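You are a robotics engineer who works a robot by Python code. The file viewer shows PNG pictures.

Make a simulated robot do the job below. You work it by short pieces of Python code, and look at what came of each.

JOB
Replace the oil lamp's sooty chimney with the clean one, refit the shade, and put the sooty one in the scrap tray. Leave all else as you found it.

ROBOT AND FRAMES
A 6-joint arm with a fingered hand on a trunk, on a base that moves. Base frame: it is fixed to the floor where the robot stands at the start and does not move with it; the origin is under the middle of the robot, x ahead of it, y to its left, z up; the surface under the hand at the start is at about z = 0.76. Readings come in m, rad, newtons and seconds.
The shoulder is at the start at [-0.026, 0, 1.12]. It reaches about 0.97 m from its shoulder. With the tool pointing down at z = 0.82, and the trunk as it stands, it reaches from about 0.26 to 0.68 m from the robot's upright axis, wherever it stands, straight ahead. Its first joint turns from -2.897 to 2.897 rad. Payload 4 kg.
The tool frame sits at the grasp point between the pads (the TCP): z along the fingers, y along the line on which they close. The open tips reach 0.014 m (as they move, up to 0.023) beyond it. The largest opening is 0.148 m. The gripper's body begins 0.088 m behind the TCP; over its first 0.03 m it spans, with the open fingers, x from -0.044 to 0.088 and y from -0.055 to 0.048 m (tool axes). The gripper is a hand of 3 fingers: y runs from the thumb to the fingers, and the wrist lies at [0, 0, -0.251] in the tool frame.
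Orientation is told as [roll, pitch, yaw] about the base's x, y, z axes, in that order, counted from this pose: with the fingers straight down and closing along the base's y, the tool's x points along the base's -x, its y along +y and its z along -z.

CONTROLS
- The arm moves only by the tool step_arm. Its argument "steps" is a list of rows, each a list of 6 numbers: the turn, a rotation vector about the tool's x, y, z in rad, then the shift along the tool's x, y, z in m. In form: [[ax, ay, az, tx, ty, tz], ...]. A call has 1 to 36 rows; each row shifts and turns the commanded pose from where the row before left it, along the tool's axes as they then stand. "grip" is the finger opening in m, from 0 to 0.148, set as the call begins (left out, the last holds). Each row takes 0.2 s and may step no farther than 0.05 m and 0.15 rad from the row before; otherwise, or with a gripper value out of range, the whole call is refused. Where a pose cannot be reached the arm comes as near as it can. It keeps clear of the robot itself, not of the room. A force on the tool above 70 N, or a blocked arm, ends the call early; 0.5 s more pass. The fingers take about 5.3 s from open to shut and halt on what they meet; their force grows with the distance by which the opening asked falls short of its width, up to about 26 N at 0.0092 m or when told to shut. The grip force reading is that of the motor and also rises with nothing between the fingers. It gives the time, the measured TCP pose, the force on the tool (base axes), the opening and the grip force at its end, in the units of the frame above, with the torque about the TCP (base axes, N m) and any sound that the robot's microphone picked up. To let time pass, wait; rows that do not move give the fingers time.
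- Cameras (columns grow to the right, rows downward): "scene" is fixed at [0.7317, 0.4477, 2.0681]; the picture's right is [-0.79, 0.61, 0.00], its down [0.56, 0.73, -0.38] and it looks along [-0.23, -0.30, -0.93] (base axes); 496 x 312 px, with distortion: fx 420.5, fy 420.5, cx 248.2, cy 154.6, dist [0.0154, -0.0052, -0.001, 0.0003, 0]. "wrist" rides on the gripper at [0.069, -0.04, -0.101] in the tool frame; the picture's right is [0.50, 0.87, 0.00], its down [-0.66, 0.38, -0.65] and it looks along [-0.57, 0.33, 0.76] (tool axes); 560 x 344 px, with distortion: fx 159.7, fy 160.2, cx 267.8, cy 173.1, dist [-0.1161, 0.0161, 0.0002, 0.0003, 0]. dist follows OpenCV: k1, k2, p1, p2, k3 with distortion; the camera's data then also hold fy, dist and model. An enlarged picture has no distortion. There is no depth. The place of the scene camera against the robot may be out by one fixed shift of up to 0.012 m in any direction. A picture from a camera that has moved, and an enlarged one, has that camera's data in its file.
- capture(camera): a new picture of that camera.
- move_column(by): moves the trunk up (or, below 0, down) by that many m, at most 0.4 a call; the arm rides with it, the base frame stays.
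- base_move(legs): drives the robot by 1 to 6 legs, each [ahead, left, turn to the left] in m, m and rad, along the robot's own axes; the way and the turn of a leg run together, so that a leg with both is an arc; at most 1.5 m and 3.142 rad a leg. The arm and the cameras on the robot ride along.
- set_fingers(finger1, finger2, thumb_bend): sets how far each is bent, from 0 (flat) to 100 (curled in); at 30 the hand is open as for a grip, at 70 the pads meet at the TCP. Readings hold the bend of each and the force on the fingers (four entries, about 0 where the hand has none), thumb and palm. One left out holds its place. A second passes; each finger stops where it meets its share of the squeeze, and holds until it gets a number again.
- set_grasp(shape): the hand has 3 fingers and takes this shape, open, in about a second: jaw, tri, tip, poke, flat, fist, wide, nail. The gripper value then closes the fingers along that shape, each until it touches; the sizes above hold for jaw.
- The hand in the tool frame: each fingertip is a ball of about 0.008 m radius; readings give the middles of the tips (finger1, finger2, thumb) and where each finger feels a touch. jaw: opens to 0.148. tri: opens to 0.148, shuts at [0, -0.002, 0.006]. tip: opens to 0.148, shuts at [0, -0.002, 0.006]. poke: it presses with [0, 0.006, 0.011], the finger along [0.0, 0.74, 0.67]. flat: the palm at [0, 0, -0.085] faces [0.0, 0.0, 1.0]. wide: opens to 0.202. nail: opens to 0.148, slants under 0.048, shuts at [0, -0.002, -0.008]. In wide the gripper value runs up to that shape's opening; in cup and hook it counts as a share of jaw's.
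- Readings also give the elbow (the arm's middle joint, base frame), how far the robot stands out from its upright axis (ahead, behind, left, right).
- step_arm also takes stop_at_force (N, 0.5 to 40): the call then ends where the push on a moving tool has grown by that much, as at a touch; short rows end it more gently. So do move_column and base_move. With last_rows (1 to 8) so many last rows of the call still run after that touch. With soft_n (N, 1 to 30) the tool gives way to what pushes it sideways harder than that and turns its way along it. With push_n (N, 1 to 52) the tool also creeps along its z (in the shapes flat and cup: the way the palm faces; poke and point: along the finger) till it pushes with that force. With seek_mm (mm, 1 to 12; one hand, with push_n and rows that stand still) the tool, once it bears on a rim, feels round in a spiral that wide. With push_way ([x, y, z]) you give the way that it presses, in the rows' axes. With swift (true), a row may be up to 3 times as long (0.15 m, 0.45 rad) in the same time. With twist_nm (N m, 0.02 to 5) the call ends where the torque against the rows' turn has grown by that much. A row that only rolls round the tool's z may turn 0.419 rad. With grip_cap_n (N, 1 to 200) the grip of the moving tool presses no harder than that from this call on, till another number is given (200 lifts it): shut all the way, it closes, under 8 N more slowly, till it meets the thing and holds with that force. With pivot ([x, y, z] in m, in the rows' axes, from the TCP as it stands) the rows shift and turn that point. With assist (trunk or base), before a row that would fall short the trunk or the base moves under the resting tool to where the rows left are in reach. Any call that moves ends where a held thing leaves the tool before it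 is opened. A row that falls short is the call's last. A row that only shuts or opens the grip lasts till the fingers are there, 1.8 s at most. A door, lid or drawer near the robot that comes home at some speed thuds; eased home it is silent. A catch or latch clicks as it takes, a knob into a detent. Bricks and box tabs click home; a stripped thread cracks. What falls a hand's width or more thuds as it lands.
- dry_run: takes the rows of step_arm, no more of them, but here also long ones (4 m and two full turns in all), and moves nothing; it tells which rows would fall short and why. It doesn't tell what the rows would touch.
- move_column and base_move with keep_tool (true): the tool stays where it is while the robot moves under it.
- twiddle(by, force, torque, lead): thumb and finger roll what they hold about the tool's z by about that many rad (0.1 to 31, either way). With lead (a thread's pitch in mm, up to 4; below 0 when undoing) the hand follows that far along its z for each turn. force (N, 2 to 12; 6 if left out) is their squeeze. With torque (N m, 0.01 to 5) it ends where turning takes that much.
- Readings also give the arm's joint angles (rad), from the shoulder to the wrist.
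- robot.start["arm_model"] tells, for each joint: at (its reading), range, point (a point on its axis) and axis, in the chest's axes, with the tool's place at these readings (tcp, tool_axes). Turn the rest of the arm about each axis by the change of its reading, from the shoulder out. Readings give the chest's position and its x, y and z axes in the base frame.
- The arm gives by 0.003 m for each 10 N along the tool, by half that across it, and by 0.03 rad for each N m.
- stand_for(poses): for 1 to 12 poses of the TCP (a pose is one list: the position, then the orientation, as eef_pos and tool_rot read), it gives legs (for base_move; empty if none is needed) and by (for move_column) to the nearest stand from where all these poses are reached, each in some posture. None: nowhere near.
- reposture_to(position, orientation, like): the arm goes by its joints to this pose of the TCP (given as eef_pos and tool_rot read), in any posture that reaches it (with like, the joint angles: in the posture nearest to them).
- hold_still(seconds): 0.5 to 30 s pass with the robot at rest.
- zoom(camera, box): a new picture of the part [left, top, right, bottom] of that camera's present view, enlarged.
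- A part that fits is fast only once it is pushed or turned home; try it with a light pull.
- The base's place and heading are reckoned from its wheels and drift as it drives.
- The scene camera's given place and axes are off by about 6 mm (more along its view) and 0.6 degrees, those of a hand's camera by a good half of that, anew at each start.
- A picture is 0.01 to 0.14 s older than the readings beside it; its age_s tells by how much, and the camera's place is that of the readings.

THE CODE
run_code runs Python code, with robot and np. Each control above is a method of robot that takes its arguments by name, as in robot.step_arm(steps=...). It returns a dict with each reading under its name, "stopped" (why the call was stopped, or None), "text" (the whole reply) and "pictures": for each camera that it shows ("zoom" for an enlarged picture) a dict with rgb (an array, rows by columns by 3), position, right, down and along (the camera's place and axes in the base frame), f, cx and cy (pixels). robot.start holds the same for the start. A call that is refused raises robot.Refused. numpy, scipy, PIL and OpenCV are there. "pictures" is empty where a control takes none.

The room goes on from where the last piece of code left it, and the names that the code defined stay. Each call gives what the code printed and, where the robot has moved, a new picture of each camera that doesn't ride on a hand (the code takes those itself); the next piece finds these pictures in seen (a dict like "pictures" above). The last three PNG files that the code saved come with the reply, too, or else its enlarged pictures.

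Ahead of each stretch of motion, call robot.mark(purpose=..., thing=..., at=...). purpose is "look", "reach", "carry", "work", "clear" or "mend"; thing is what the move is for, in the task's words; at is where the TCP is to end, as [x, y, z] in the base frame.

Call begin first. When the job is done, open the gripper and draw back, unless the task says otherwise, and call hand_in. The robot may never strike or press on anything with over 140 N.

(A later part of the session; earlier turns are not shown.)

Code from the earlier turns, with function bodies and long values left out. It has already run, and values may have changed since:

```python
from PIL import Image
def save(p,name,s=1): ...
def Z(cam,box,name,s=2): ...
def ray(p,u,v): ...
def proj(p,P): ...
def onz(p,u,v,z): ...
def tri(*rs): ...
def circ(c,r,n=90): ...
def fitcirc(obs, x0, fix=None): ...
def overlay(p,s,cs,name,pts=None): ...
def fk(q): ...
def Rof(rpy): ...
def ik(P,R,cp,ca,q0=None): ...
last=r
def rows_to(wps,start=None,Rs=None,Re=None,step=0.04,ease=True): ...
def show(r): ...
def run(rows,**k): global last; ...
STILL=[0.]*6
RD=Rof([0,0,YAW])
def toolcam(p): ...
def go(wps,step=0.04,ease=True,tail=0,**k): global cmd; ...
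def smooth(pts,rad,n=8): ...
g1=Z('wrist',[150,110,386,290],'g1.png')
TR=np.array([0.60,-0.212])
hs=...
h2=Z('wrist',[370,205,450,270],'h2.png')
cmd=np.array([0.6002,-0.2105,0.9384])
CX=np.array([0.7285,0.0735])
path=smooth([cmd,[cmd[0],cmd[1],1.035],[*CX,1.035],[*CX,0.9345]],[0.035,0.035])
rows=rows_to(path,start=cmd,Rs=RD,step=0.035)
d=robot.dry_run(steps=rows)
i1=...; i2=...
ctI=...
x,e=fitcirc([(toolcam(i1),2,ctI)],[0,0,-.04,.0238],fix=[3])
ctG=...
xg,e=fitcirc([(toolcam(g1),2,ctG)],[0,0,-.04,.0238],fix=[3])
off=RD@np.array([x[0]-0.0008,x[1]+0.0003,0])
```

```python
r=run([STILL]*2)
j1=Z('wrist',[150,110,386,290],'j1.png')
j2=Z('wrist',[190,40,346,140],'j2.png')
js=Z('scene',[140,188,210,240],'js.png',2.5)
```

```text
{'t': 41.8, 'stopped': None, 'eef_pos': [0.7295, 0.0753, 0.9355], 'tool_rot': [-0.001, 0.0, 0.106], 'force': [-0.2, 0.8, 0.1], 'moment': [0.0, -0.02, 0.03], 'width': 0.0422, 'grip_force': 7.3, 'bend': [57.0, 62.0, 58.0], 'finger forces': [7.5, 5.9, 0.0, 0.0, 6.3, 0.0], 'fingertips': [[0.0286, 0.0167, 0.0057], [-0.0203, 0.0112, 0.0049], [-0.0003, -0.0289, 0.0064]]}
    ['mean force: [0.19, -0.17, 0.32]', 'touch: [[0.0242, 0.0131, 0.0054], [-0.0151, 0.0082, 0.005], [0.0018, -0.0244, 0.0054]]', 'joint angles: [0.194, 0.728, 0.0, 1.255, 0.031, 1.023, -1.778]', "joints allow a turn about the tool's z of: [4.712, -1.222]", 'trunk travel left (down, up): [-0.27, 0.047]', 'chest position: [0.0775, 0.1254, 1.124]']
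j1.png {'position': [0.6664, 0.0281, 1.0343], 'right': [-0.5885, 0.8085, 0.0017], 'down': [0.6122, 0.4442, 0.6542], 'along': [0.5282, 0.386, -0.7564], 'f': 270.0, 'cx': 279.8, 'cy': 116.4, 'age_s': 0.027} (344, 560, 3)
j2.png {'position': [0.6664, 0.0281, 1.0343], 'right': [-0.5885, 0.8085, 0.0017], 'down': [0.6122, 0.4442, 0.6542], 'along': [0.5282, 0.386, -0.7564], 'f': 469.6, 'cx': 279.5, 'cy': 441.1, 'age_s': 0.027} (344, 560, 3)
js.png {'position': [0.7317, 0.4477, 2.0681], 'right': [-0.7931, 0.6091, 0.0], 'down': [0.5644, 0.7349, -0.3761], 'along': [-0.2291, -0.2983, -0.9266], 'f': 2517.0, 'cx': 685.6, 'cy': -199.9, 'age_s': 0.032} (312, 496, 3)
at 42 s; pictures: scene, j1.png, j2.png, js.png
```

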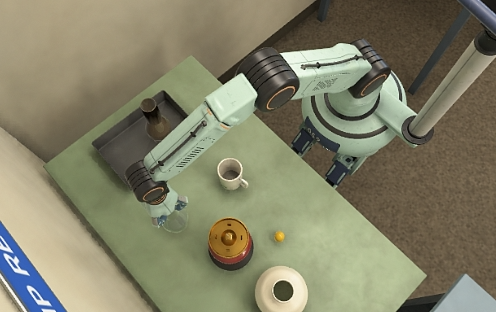

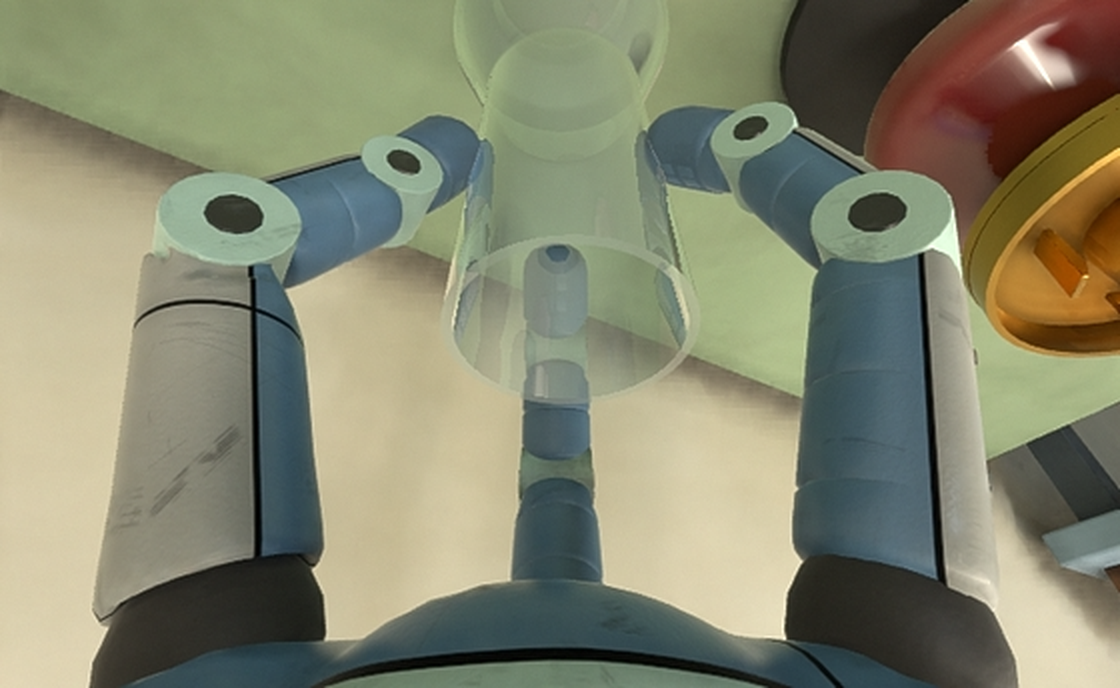

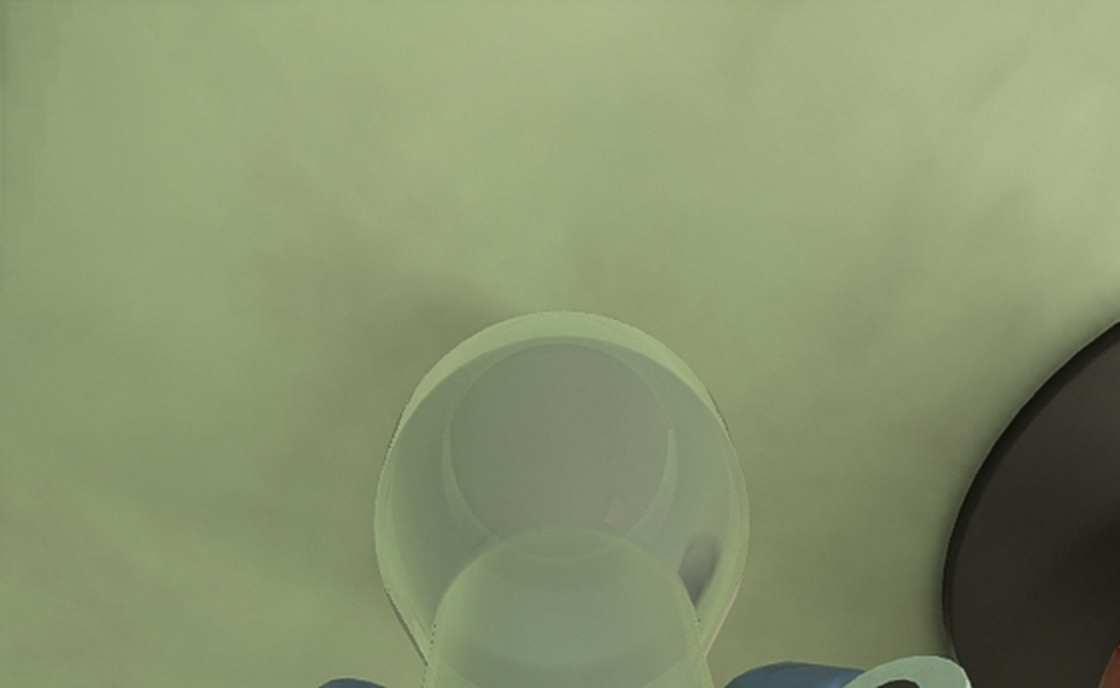

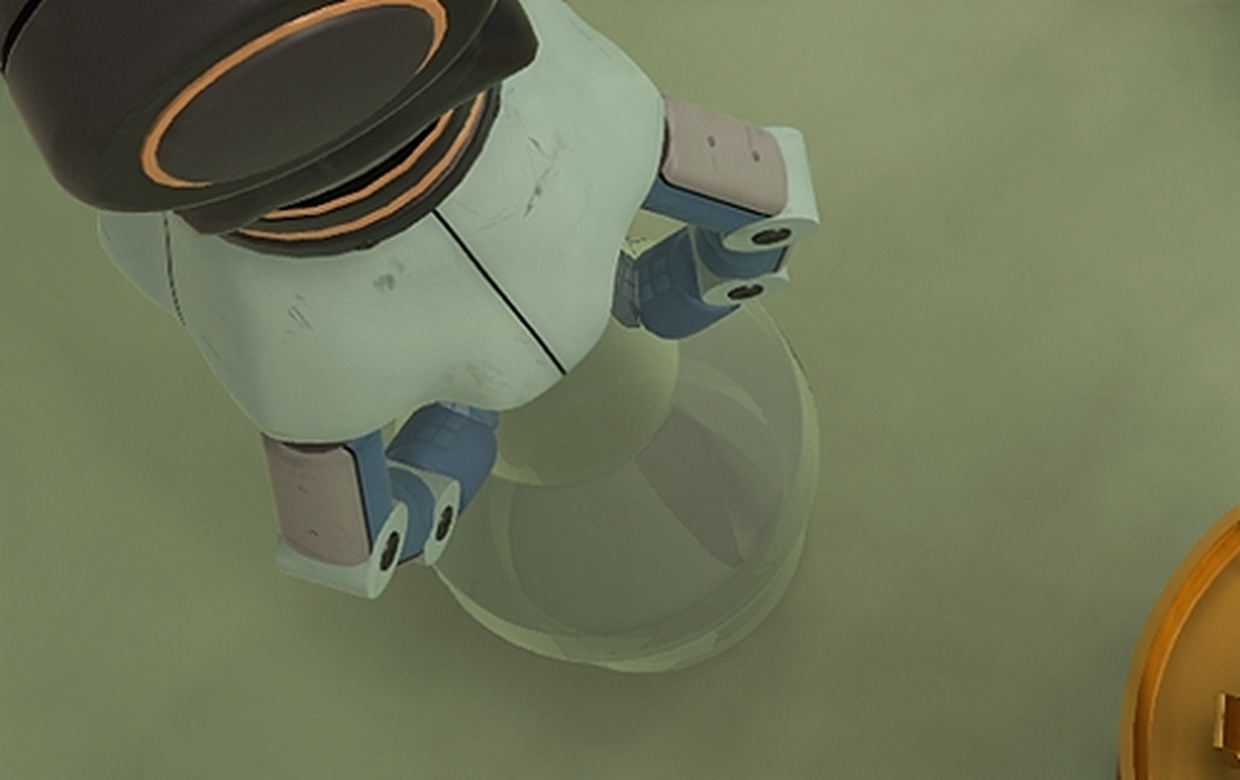

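```python
print('wick',tri(ray(hs,566/2.5,312/2.5),ray(h2,505/2,497/2)))
print('prong',tri(ray(hs,577/2.5,143/2.5),ray(h2,535/2,411/2)),tri(ray(hs,745/2.5,323/2.5),ray(h2,642/2,452/2)),tri(ray(hs,394/2.5,314/2.5),ray(h2,336/2,481/2)),tri(ray(hs,562/2.5,503/2.5),ray(h2,437/2,514/2)))
robot.mark(purpose='carry',thing='clean chimney',at=[0.640,0.2405,1.085])
LX=np.array([0.6405,0.2405])
path=smooth([cmd,[cmd[0]-0.015,cmd[1]+0.02,1.16],[*LX,1.16],[*LX,1.12]],[0.07,0.025])
rows=rows_to(path,start=cmd,Rs=RD,step=0.028); d=robot.dry_run(steps=rows); print(len(rows),d['text'])
if d['text'].startswith('every row'):
    go(path,step=0.028,tail=2)
    k1=Z('wrist',[150,110,386,290],'k1.png')
    k2=Z('wrist',[190,40,346,140],'k2.png')
    ks=Z('scene',[185,195,275,275],'ks.png',2.5)
```

```text
wick (array([0.6393, 0.238 , 0.9346]), [np.float64(0.0010396848583839277), np.float64(0.0010396848583839131)])
prong (array([0.616 , 0.2092, 0.9269]), [np.float64(0.001443402921962494), np.float64(0.001443402921962294)]) (array([0.6105, 0.2612, 0.927 ]), [np.float64(0.0011109208205826234), np.float64(0.0011109208205827906)]) (array([0.6674, 0.2151, 0.9276]), [np.float64(0.0009495186105727545), np.float64(0.0009495186105728996)]) (array([0.6628, 0.2677, 0.9269]), [np.float64(0.001100677364405252), np.float64(0.0011006773644052178)])
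16 every row is in reach
fingertips at the last pose, as now bent (base frame): [[0.61, 0.253, 1.116], [0.659, 0.253, 1.117], [0.643, 0.211, 1.115]]
{'t': 45.6, 'stopped': None, 'eef_pos': [0.6404, 0.241, 1.1226], 'tool_rot': [-0.001, 0.0, 0.106], 'force': [-0.1, 0.7, -1.6], 'moment': [-0.01, 0.03, -0.03], 'width': 0.0421, 'grip_force': 8.0, 'bend': [56.0, 62.0, 58.0], 'finger forces': [7.3, 5.2, 0.0, 0.0, 6.6, 0.0], 'fingertips': [[0.0286, 0.0158, 0.0062], [-0.0189, 0.0105, 0.0053], [-0.0003, -0.0289, 0.0064]]}
    ['mean force: [0.22, -0.24, -1.42]', 'touch: [[0.0254, 0.0125, 0.0061], [-0.0139, 0.0095, 0.006], [0.0022, -0.0239, 0.0064]]', 'joint angles: [-0.113, 0.328, 0.0, 1.403, -0.016, 1.274, -1.454]', "joints allow a turn about the tool's z of: [4.363, -1.396]", 'trunk travel left (down, up): [-0.27, 0.047]', 'chest position: [0.0775, 0.1254, 1.124]']
cmd [0.6405 0.2405 1.12  ] err [-0.0001  0.0005  0.0026]
k1.png {'position': [0.5747, 0.1936, 1.2213], 'right': [-0.5878, 0.809, -0.001], 'down': [0.6116, 0.4452, 0.654], 'along': [0.5295, 0.3838, -0.7565], 'f': 270.0, 'cx': 279.8, 'cy': 116.4, 'age_s': 0.051} (344, 560, 3)
k2.png {'position': [0.5747, 0.1936, 1.2213], 'right': [-0.5878, 0.809, -0.001], 'down': [0.6116, 0.4452, 0.654], 'along': [0.5295, 0.3838, -0.7565], 'f': 469.6, 'cx': 279.5, 'cy': 441.1, 'age_s': 0.051} (344, 560, 3)
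ks.png {'position': [0.7317, 0.4477, 2.0681], 'right': [-0.7931, 0.6091, 0.0], 'down': [0.5644, 0.7349, -0.3761], 'along': [-0.2291, -0.2983, -0.9266], 'f': 1639.7, 'cx': 318.8, 'cy': -157.8, 'age_s': 0.023} (312, 496, 3)
at 46 s; pictures: scene, k1.png, k2.png, ks.png
```

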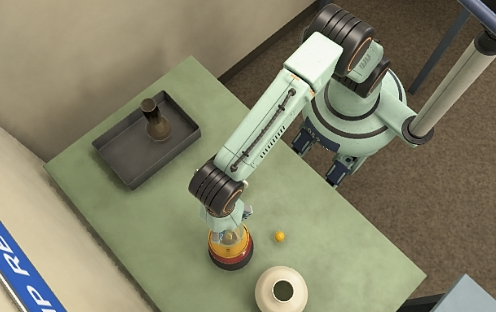

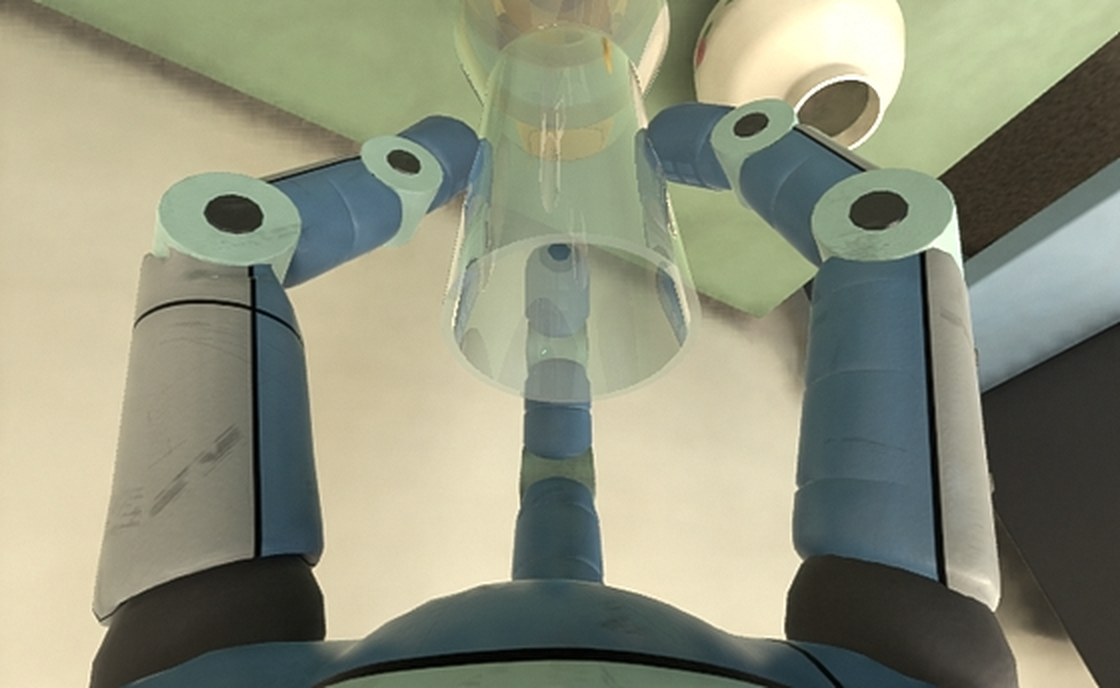

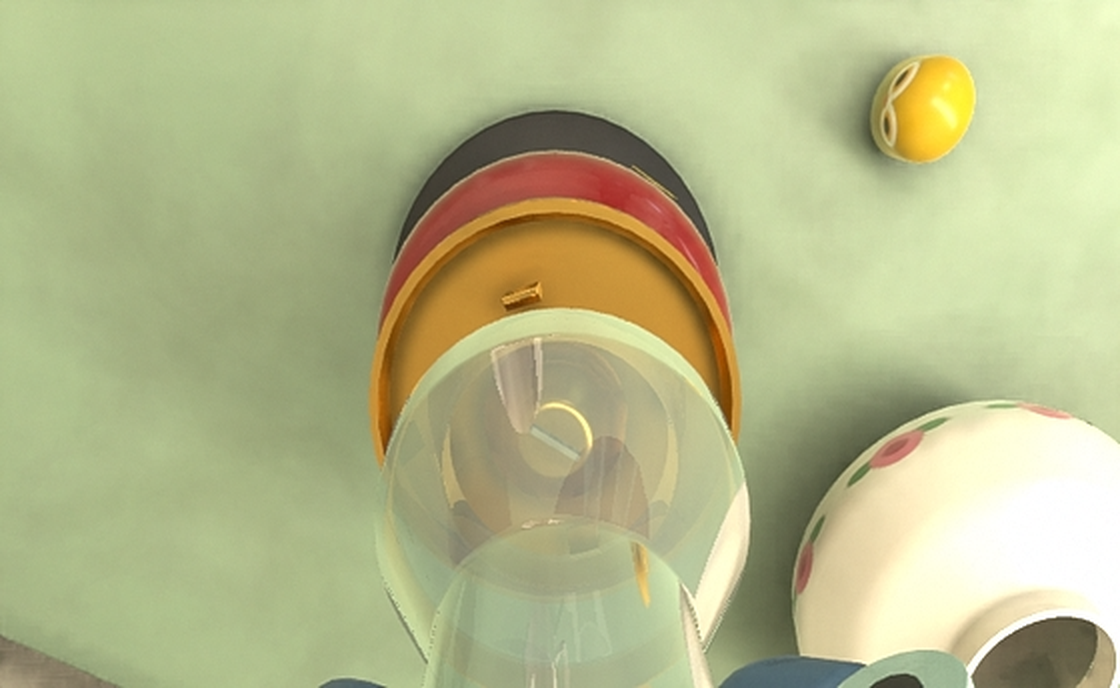

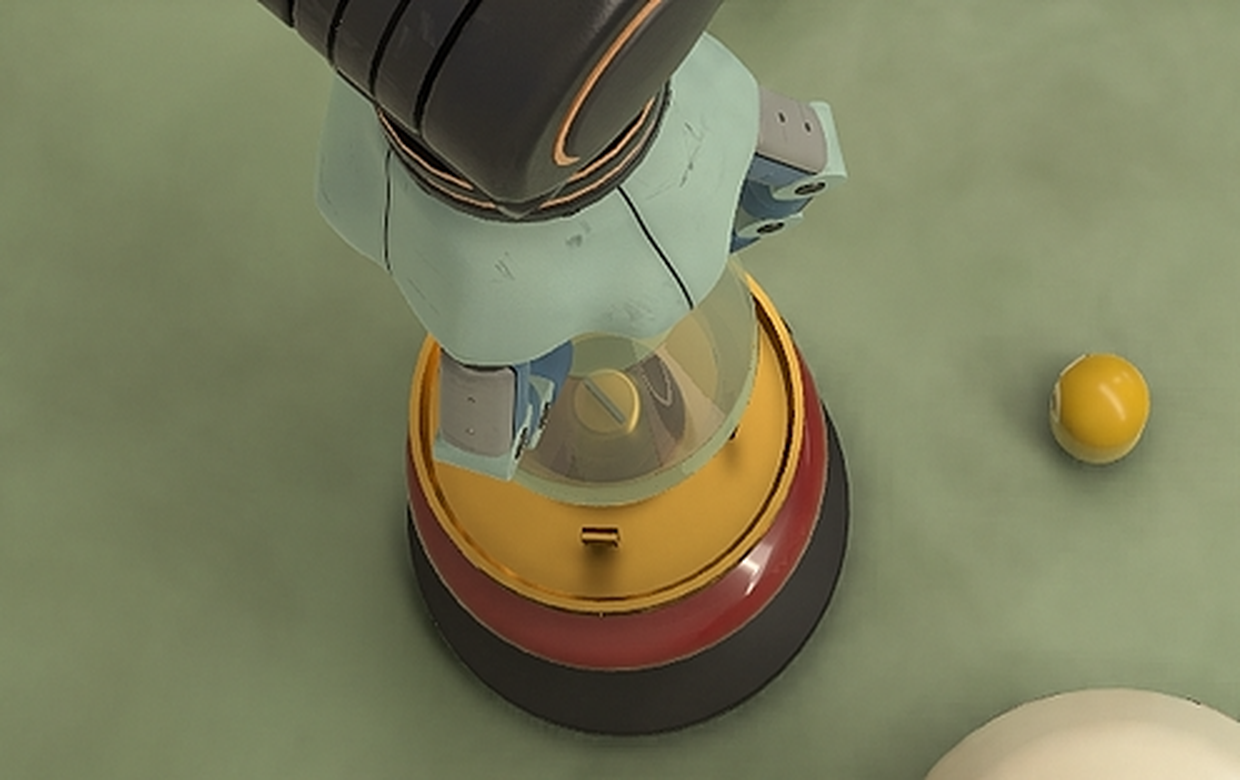

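```python
k3=Z('wrist',[228,80,308,128],'k3.png')
ks2=Z('scene',[205,220,255,252],'ks2.png',2.5)
ring=[(556,197),(500,205),(450,232),(410,275),(383,330),(369,410),(375,455),(610,206),(660,233),(700,277),(727,332),(741,410)]
print('ring',fitcirc([(toolcam(k2),2,ring)],[0,0,.2045,.054],fix=[2]))
print('wick',onz(toolcam(k2),556/2,443/2,1.1215-0.9365))
def enh(p,name,box,s=4):
    a=p['rgb'][box[1]:box[3],box[0]:box[2]].astype(float); lo,hi=np.percentile(a,[2,98],axis=(0,1))
    a=np.clip((a-lo)/(hi-lo),0,1)*255
    return Image.fromarray(a.astype('uint8')).resize(((box[2]-box[0])*s,(box[3]-box[1])*s),Image.LANCZOS)
A=enh(i2,'',[200,160,360,310]);B=enh(k2,'',[200,160,360,310])
im=Image.new('RGB',(1280,600)); im.paste(A,(0,0)); im.paste(B,(640,0)); im.save('cmp.png')
```

```text
k3.png {'position': [0.5747, 0.1936, 1.2213], 'right': [-0.5878, 0.809, -0.001], 'down': [0.6116, 0.4452, 0.654], 'along': [0.5295, 0.3838, -0.7565], 'f': 1051.2, 'cx': 278.7, 'cy': 642.5, 'age_s': 0.051} (344, 560, 3)
ks2.png {'position': [0.7317, 0.4477, 2.0681], 'right': [-0.7931, 0.6091, 0.0], 'down': [0.5644, 0.7349, -0.3761], 'along': [-0.2291, -0.2983, -0.9266], 'f': 4094.9, 'cx': 425.1, 'cy': -636.7, 'age_s': 0.023} (312, 496, 3)
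ring (array([-0.0013, -0.0011,  0.2045,  0.0556]), np.float64(0.71549325866243))
wick [-0.001  -0.0006  0.185 ]
at 46 s; pictures: k3.png, ks2.png, cmp.png
```

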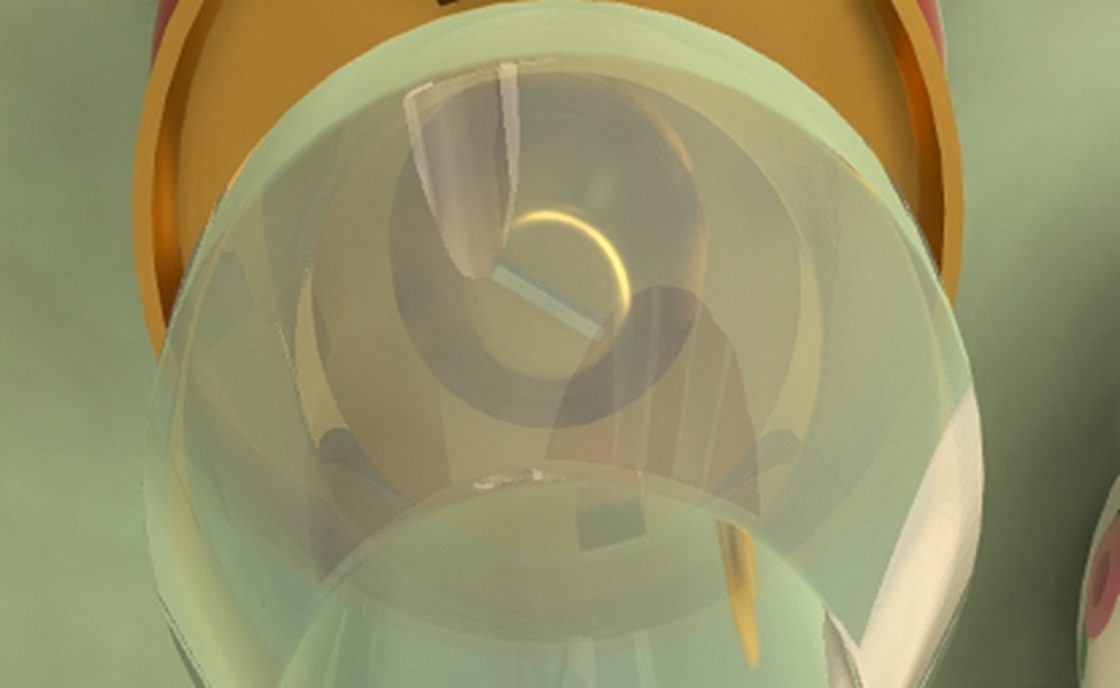

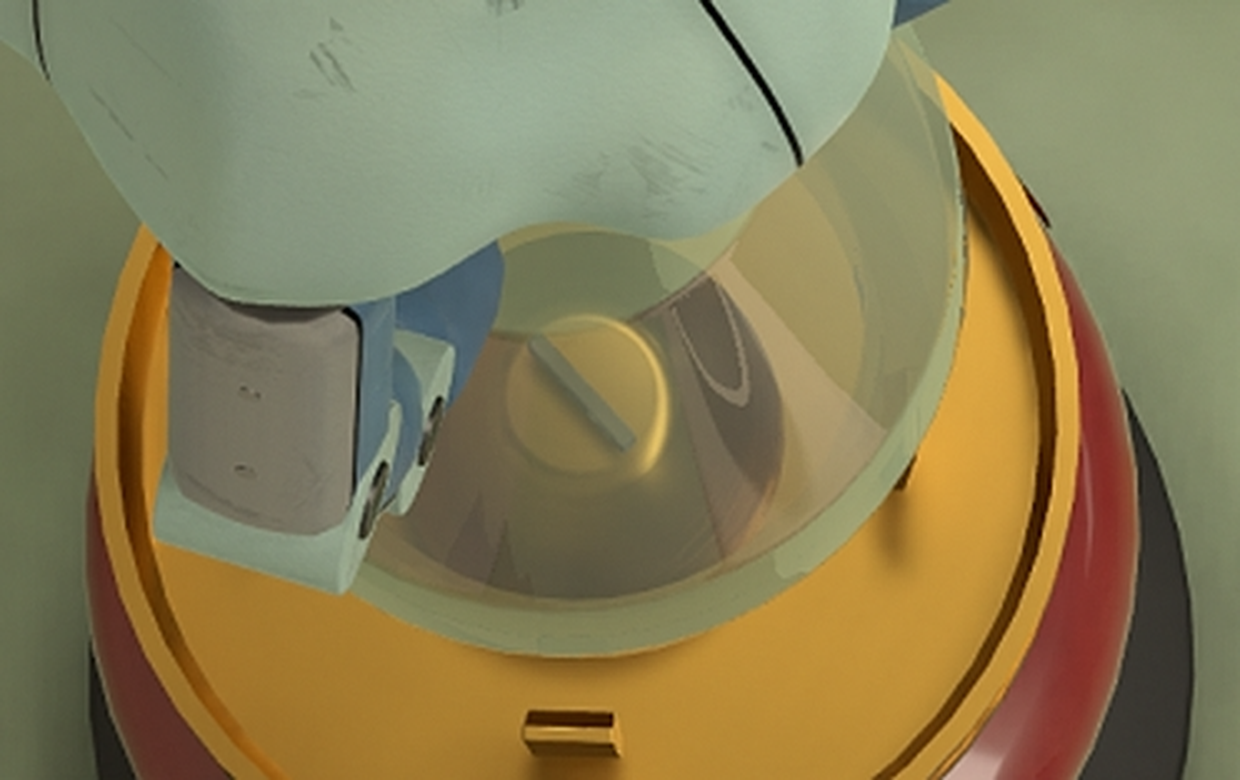

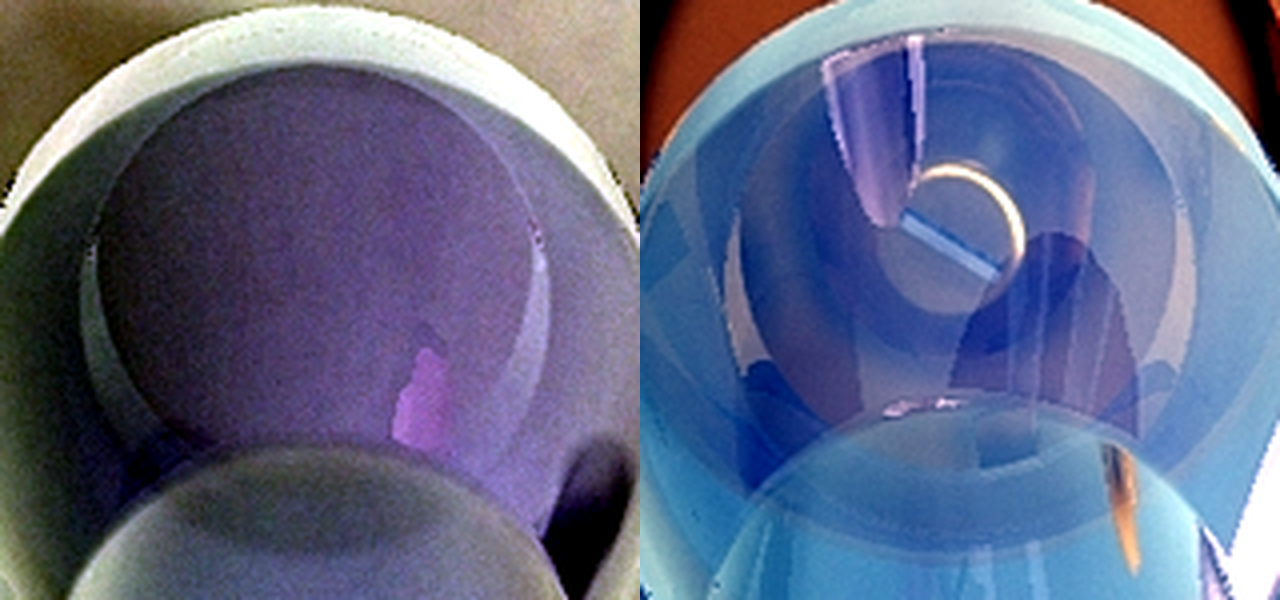

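```python
foot=[(313,290),(335,200),(557,68),(660,88),(720,125),(775,195),(800,290),(778,400),(335,400),(550,555),(390,485)]
xf,e=fitcirc([(toolcam(k3),2,foot)],[0,0,.178,.03],fix=[2]); print(xf,e)
footI=[((200+x/4)*2,(160+y/4)*2) for x,y in [(96,265),(115,180),(190,100),(315,63),(440,98),(510,175),(533,265),(515,360),(115,360),(170,430)]]
print(fitcirc([(toolcam(i2),2,footI)],[0,0,.178,.03],fix=[2]))
burn=[(391,245),(410,330),(470,405),(548,428),(630,403),(690,325),(706,245),(680,150),(410,165)]
print('burner base',fitcirc([(toolcam(k3),2,burn)],[0,0,.205,.022],fix=[2]))
print('wick',onz(toolcam(k3),548/2,303/2,0.185))
ctK=[(440,315),(456,274),(503,243),(570,233),(636,243),(685,274),(701,315),(686,360),(636,392),(570,402),(503,392),(456,360)]
print(fitcirc([(toolcam(k1),2,ctK)],[0,0,-.04,.0238],fix=[3]))
```

```text
[-0.0016  0.0006  0.178   0.0299] 2.732880475495171
(array([-0.0048,  0.0021,  0.178 ,  0.0303]), np.float64(1.3553823032123964))
burner base (array([-0.0016, -0.0007,  0.205 ,  0.0216]), np.float64(1.2912145417174938))
wick [-0.0013 -0.0008  0.185 ]
(array([ 0.0024,  0.0006, -0.0379,  0.0238]), np.float64(0.5151576760228121))
at 46 s; pictures: none, as the robot has not moved
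```

```python
go([[0.6405,0.2394,1.112],[0.6405,0.2394,1.076]],step=0.003,ease=False,stop_at_force=6)
l1=Z('wrist',[150,110,386,290],'l1.png')
l2=Z('wrist',[190,40,346,140],'l2.png')
ls=Z('scene',[205,220,255,252],'ls.png',2.5)
```

```text
{'t': 49.1, 'stopped': "stopped in row 15: the force on the tool changed by as much as was asked; the commanded pose now lies on the row's line, as far along as the tool got", 'eef_pos': [0.641, 0.2395, 1.0863], 'tool_rot': [-0.001, -0.002, 0.106], 'force': [0.3, -0.4, 0.9], 'moment': [0.02, -0.03, 0.01], 'width': 0.0425, 'grip_force': 8.4, 'bend': [57.0, 62.0, 58.0], 'finger forces': [8.1, 5.9, 0.1, 0.0, 7.0, 0.0], 'fingertips': [[0.0286, 0.0158, 0.0062], [-0.0185, 0.0118, 0.0051], [-0.0004, -0.0286, 0.0057]]}
    ['touch: [[0.0239, 0.013, 0.0057], [-0.0142, 0.0092, 0.006], [0.0017, -0.0232, 0.0046]]', 'joint angles: [-0.108, 0.353, 0.0, 1.471, -0.016, 1.18, -1.457]', "joints allow a turn about the tool's z of: [4.363, -1.396]", 'trunk travel left (down, up): [-0.27, 0.047]', 'chest position: [0.0774, 0.1254, 1.124]', "stopped in row 15: the force on the tool changed by as much as was asked; the commanded pose now lies on the row's line, as far along as the tool got"]
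STOPPED stopped in row 15: the force on the tool changed by as much as was asked; the commanded pose now lies on the row's line, as far along as the tool got
cmd [0.641  0.2395 1.0863] err [0. 0. 0.]
l1.png {'position': [0.5771, 0.1919, 1.1872], 'right': [-0.5892, 0.808, -0.0008], 'down': [0.6101, 0.4456, 0.6551], 'along': [0.5297, 0.3856, -0.7556], 'f': 270.0, 'cx': 279.8, 'cy': 116.4, 'age_s': 0.048} (344, 560, 3)
l2.png {'position': [0.5771, 0.1919, 1.1872], 'right': [-0.5892, 0.808, -0.0008], 'down': [0.6101, 0.4456, 0.6551], 'along': [0.5297, 0.3856, -0.7556], 'f': 469.6, 'cx': 279.5, 'cy': 441.1, 'age_s': 0.048} (344, 560, 3)
ls.png {'position': [0.7317, 0.4477, 2.0681], 'right': [-0.7931, 0.6091, 0.0], 'down': [0.5644, 0.7349, -0.3761], 'along': [-0.2291, -0.2983, -0.9266], 'f': 4094.9, 'cx': 425.1, 'cy': -636.7, 'age_s': 0.02} (312, 496, 3)
at 49 s; pictures: scene, l1.png, l2.png, ls.png
```

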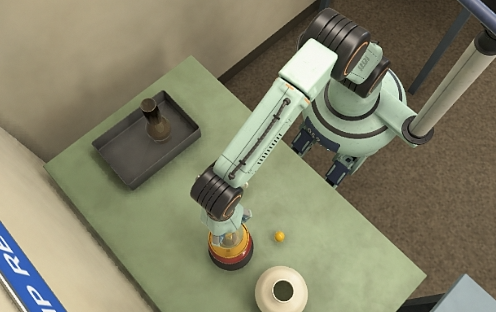

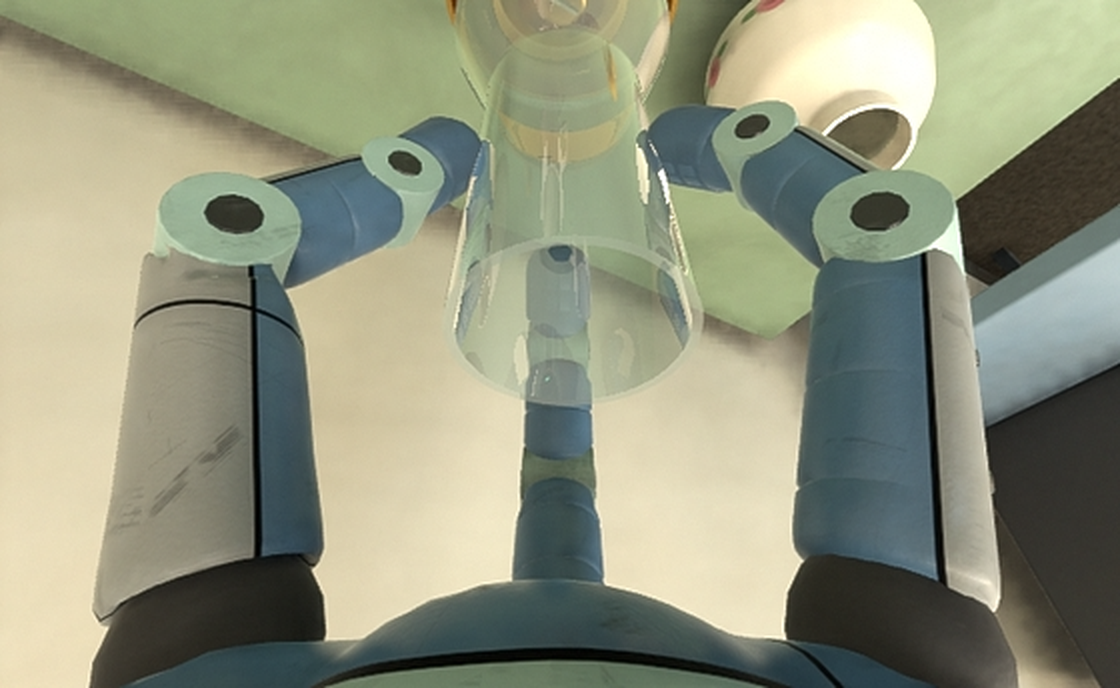

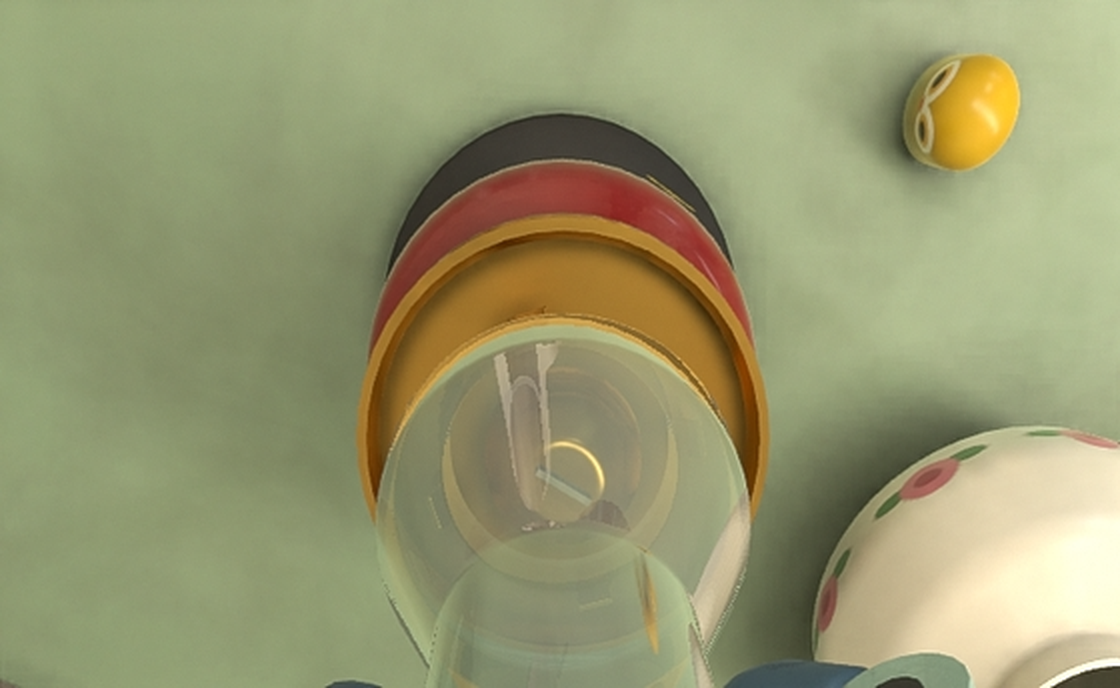

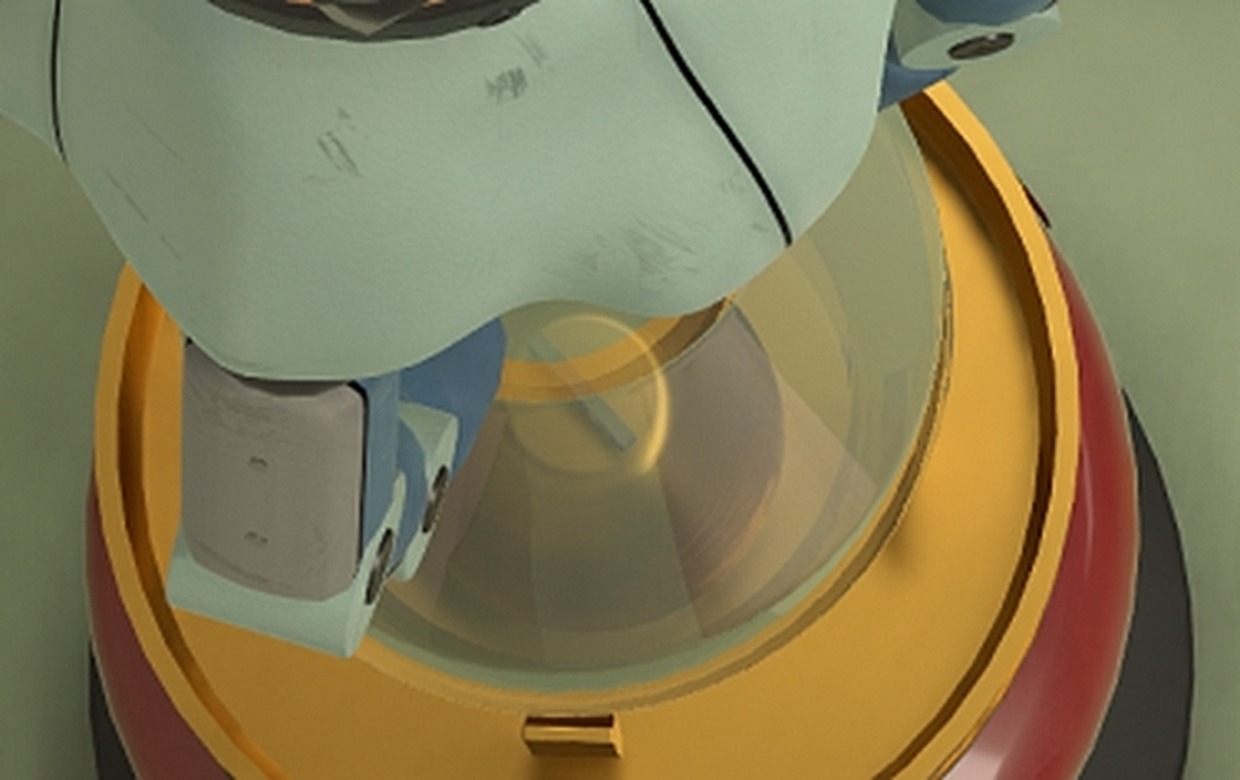

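```python
cmd=np.array([0.6407,0.2394,1.0863])
robot.mark(purpose='clear',thing='clean chimney',at=[0.6407,0.2394,1.17])
run([STILL],grip=0.082)
m1=Z('wrist',[150,110,386,290],'m1.png'); m_pos=last['eef_pos']
robot.mark(purpose='reach',thing='lamp shade',at=[0.6097,0.4392,0.9065])
SP=np.array([0.6097,0.4392])
path=smooth([cmd,[cmd[0],cmd[1],1.18],[*SP,1.17],[*SP,0.9065]],[0.035,0.11])
if max(last['finger forces'])<0.5:
    go(path,step=0.038,tail=1)
    m2=Z('wrist',[150,40,386,220],'m2.png')
    ms=Z('scene',[185,195,275,275],'ms.png',2.5)
```

```text
{'t': 50.2, 'stopped': None, 'eef_pos': [0.641, 0.2394, 1.0859], 'tool_rot': [-0.001, 0.0, 0.106], 'force': [0.3, -0.2, -0.6], 'moment': [-0.02, 0.02, 0.01], 'width': 0.0814, 'grip_force': 0.0, 'bend': [48.0, 48.0, 48.0], 'finger forces': [0.1, 0.1, 0.0, 0.0, 0.0, 0.0], 'fingertips': [[0.043, 0.0256, 0.0057], [-0.0415, 0.024, 0.0056], [-0.0006, -0.0488, 0.0063]]}
    ['mean force: [0.31, 0.21, 0.83]', 'joint angles: [-0.108, 0.353, 0.0, 1.471, -0.016, 1.18, -1.457]', "joints allow a turn about the tool's z of: [4.363, -1.396]", 'trunk travel left (down, up): [-0.27, 0.047]', 'chest position: [0.0775, 0.1254, 1.124]']
m1.png {'position': [0.5771, 0.1919, 1.1869], 'right': [-0.5891, 0.808, -0.0008], 'down': [0.6107, 0.4459, 0.6544], 'along': [0.5292, 0.385, -0.7562], 'f': 270.0, 'cx': 279.8, 'cy': 116.4, 'age_s': 0.034} (344, 560, 3)
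{'t': 53.9, 'stopped': None, 'eef_pos': [0.6081, 0.4392, 0.9045], 'tool_rot': [-0.001, 0.0, 0.106], 'force': [0.8, -0.9, -0.6], 'moment': [-0.01, -0.02, 0.0], 'width': 0.082, 'grip_force': 0.1, 'bend': [48.0, 48.0, 48.0], 'finger forces': [0.1, 0.1, 0.0, 0.1, 0.0, 0.0], 'fingertips': [[0.0423, 0.0257, 0.0058], [-0.0415, 0.024, 0.0056], [-0.0006, -0.0488, 0.0063]]}
    ['joint angles: [-0.459, 0.7, 0.0, 1.442, -0.079, 0.878, -1.065]', "joints allow a turn about the tool's z of: [4.014, -1.92]", 'trunk travel left (down, up): [-0.27, 0.047]', 'chest position: [0.0775, 0.1254, 1.124]']
cmd [0.6097 0.4392 0.9065] err [-0.0016  0.     -0.002 ]
m2.png {'position': [0.5458, 0.392, 1.0037], 'right': [-0.5883, 0.8087, -0.0004], 'down': [0.6113, 0.4449, 0.6544], 'along': [0.5294, 0.3847, -0.7561], 'f': 264.6, 'cx': 279.8, 'cy': 259.7, 'age_s': 0.051} (344, 560, 3)
ms.png {'position': [0.7317, 0.4477, 2.0681], 'right': [-0.7931, 0.6091, 0.0], 'down': [0.5644, 0.7349, -0.3761], 'along': [-0.2291, -0.2983, -0.9266], 'f': 1639.7, 'cx': 318.8, 'cy': -157.8, 'age_s': 0.023} (312, 496, 3)
at 54 s; pictures: scene, m1.png, m2.png, ms.png
```

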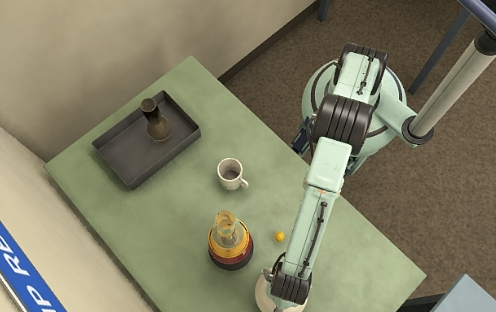

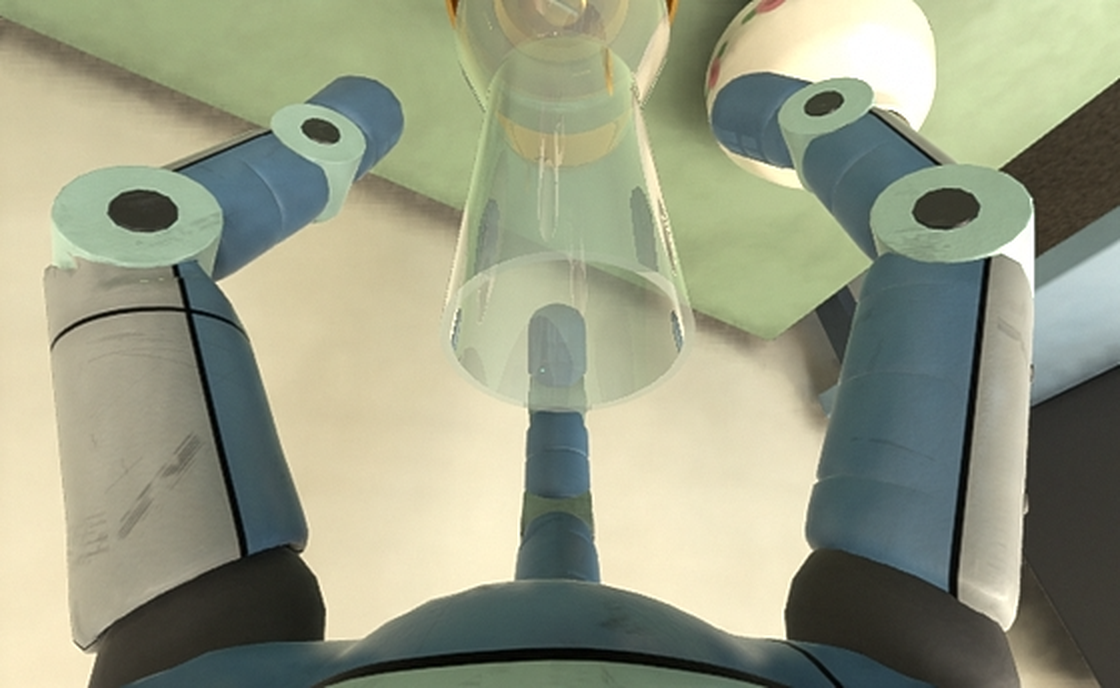

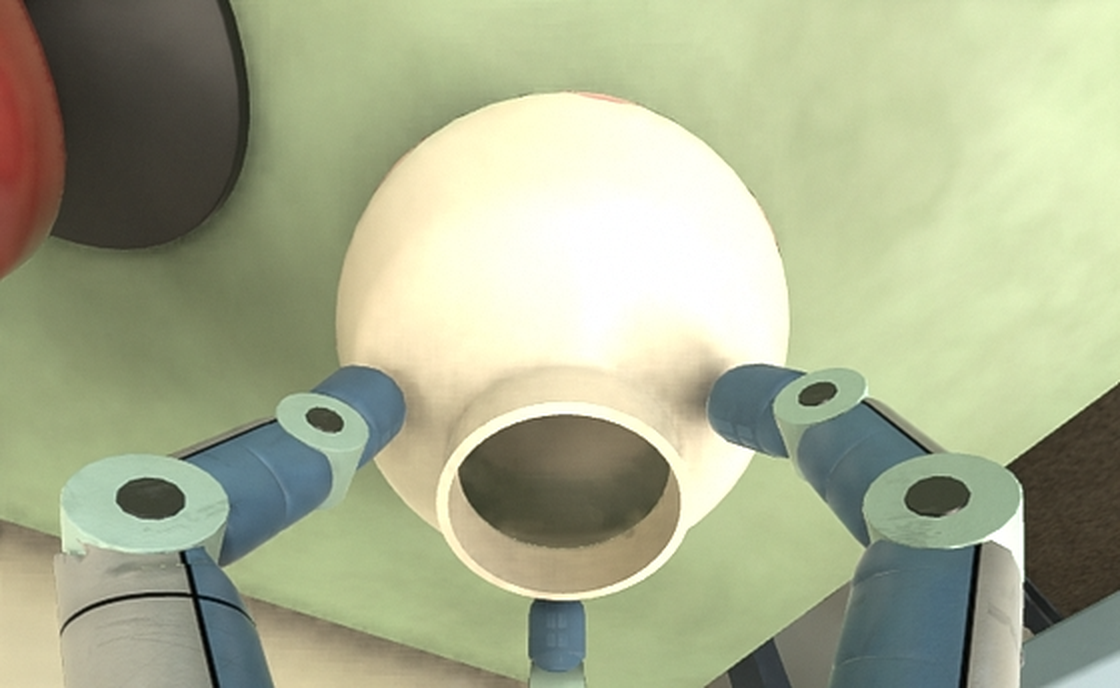

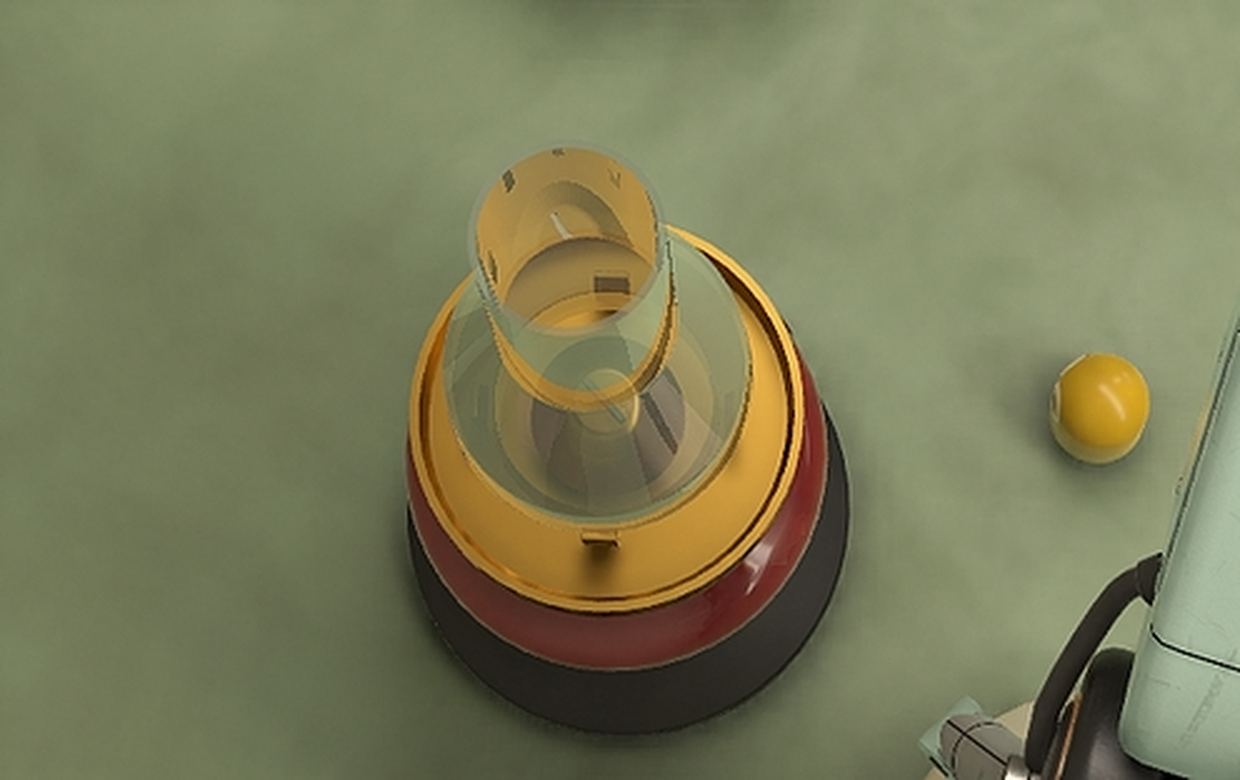

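```python
m3=Z('wrist',[0,0,130,130],'m3.png')
go(cmd+[0.0012,0.0002,0.0012],grip=0.0,grip_cap_n=14,tail=5)
n1=Z('wrist',[150,40,386,220],'n1.png'); sh2=np.array(last['eef_pos'])
```

```text
m3.png {'position': [0.5458, 0.392, 1.0037], 'right': [-0.5883, 0.8087, -0.0004], 'down': [0.6113, 0.4449, 0.6544], 'along': [0.5294, 0.3847, -0.7561], 'f': 324.1, 'cx': 774.8, 'cy': 440.7, 'age_s': 0.051} (344, 560, 3)
{'t': 55.6, 'stopped': None, 'eef_pos': [0.6094, 0.4391, 0.9057], 'tool_rot': [-0.001, 0.0, 0.106], 'force': [-0.2, 1.5, -0.2], 'moment': [-0.03, -0.01, 0.03], 'width': 0.0558, 'grip_force': 7.2, 'bend': [52.0, 58.0, 54.0], 'finger forces': [0.7, 1.3, 0.1, 0.0, 0.1, 0.0], 'fingertips': [[0.0352, 0.0197, 0.0052], [-0.0253, 0.0148, 0.0055], [0.0001, -0.0379, 0.0054]]}
    ['mean force: [-0.17, 0.02, 0.25]', 'touch: [[0.0295, 0.016, 0.0059], [-0.0208, 0.0114, 0.0064], -]', 'joint angles: [-0.459, 0.7, 0.0, 1.435, -0.079, 0.885, -1.066]', "joints allow a turn about the tool's z of: [4.014, -1.92]", 'trunk travel left (down, up): [-0.27, 0.047]', 'chest position: [0.0775, 0.1255, 1.124]']
cmd [0.6109 0.4394 0.9077] err [-0.0015 -0.0003 -0.002 ]
n1.png {'position': [0.5467, 0.3926, 1.0068], 'right': [-0.5879, 0.8089, -0.001], 'down': [0.6104, 0.4445, 0.6556], 'along': [0.5308, 0.3849, -0.7551], 'f': 264.6, 'cx': 279.8, 'cy': 259.7, 'age_s': 0.021} (344, 560, 3)
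at 56 s; pictures: scene, m3.png, n1.png
```

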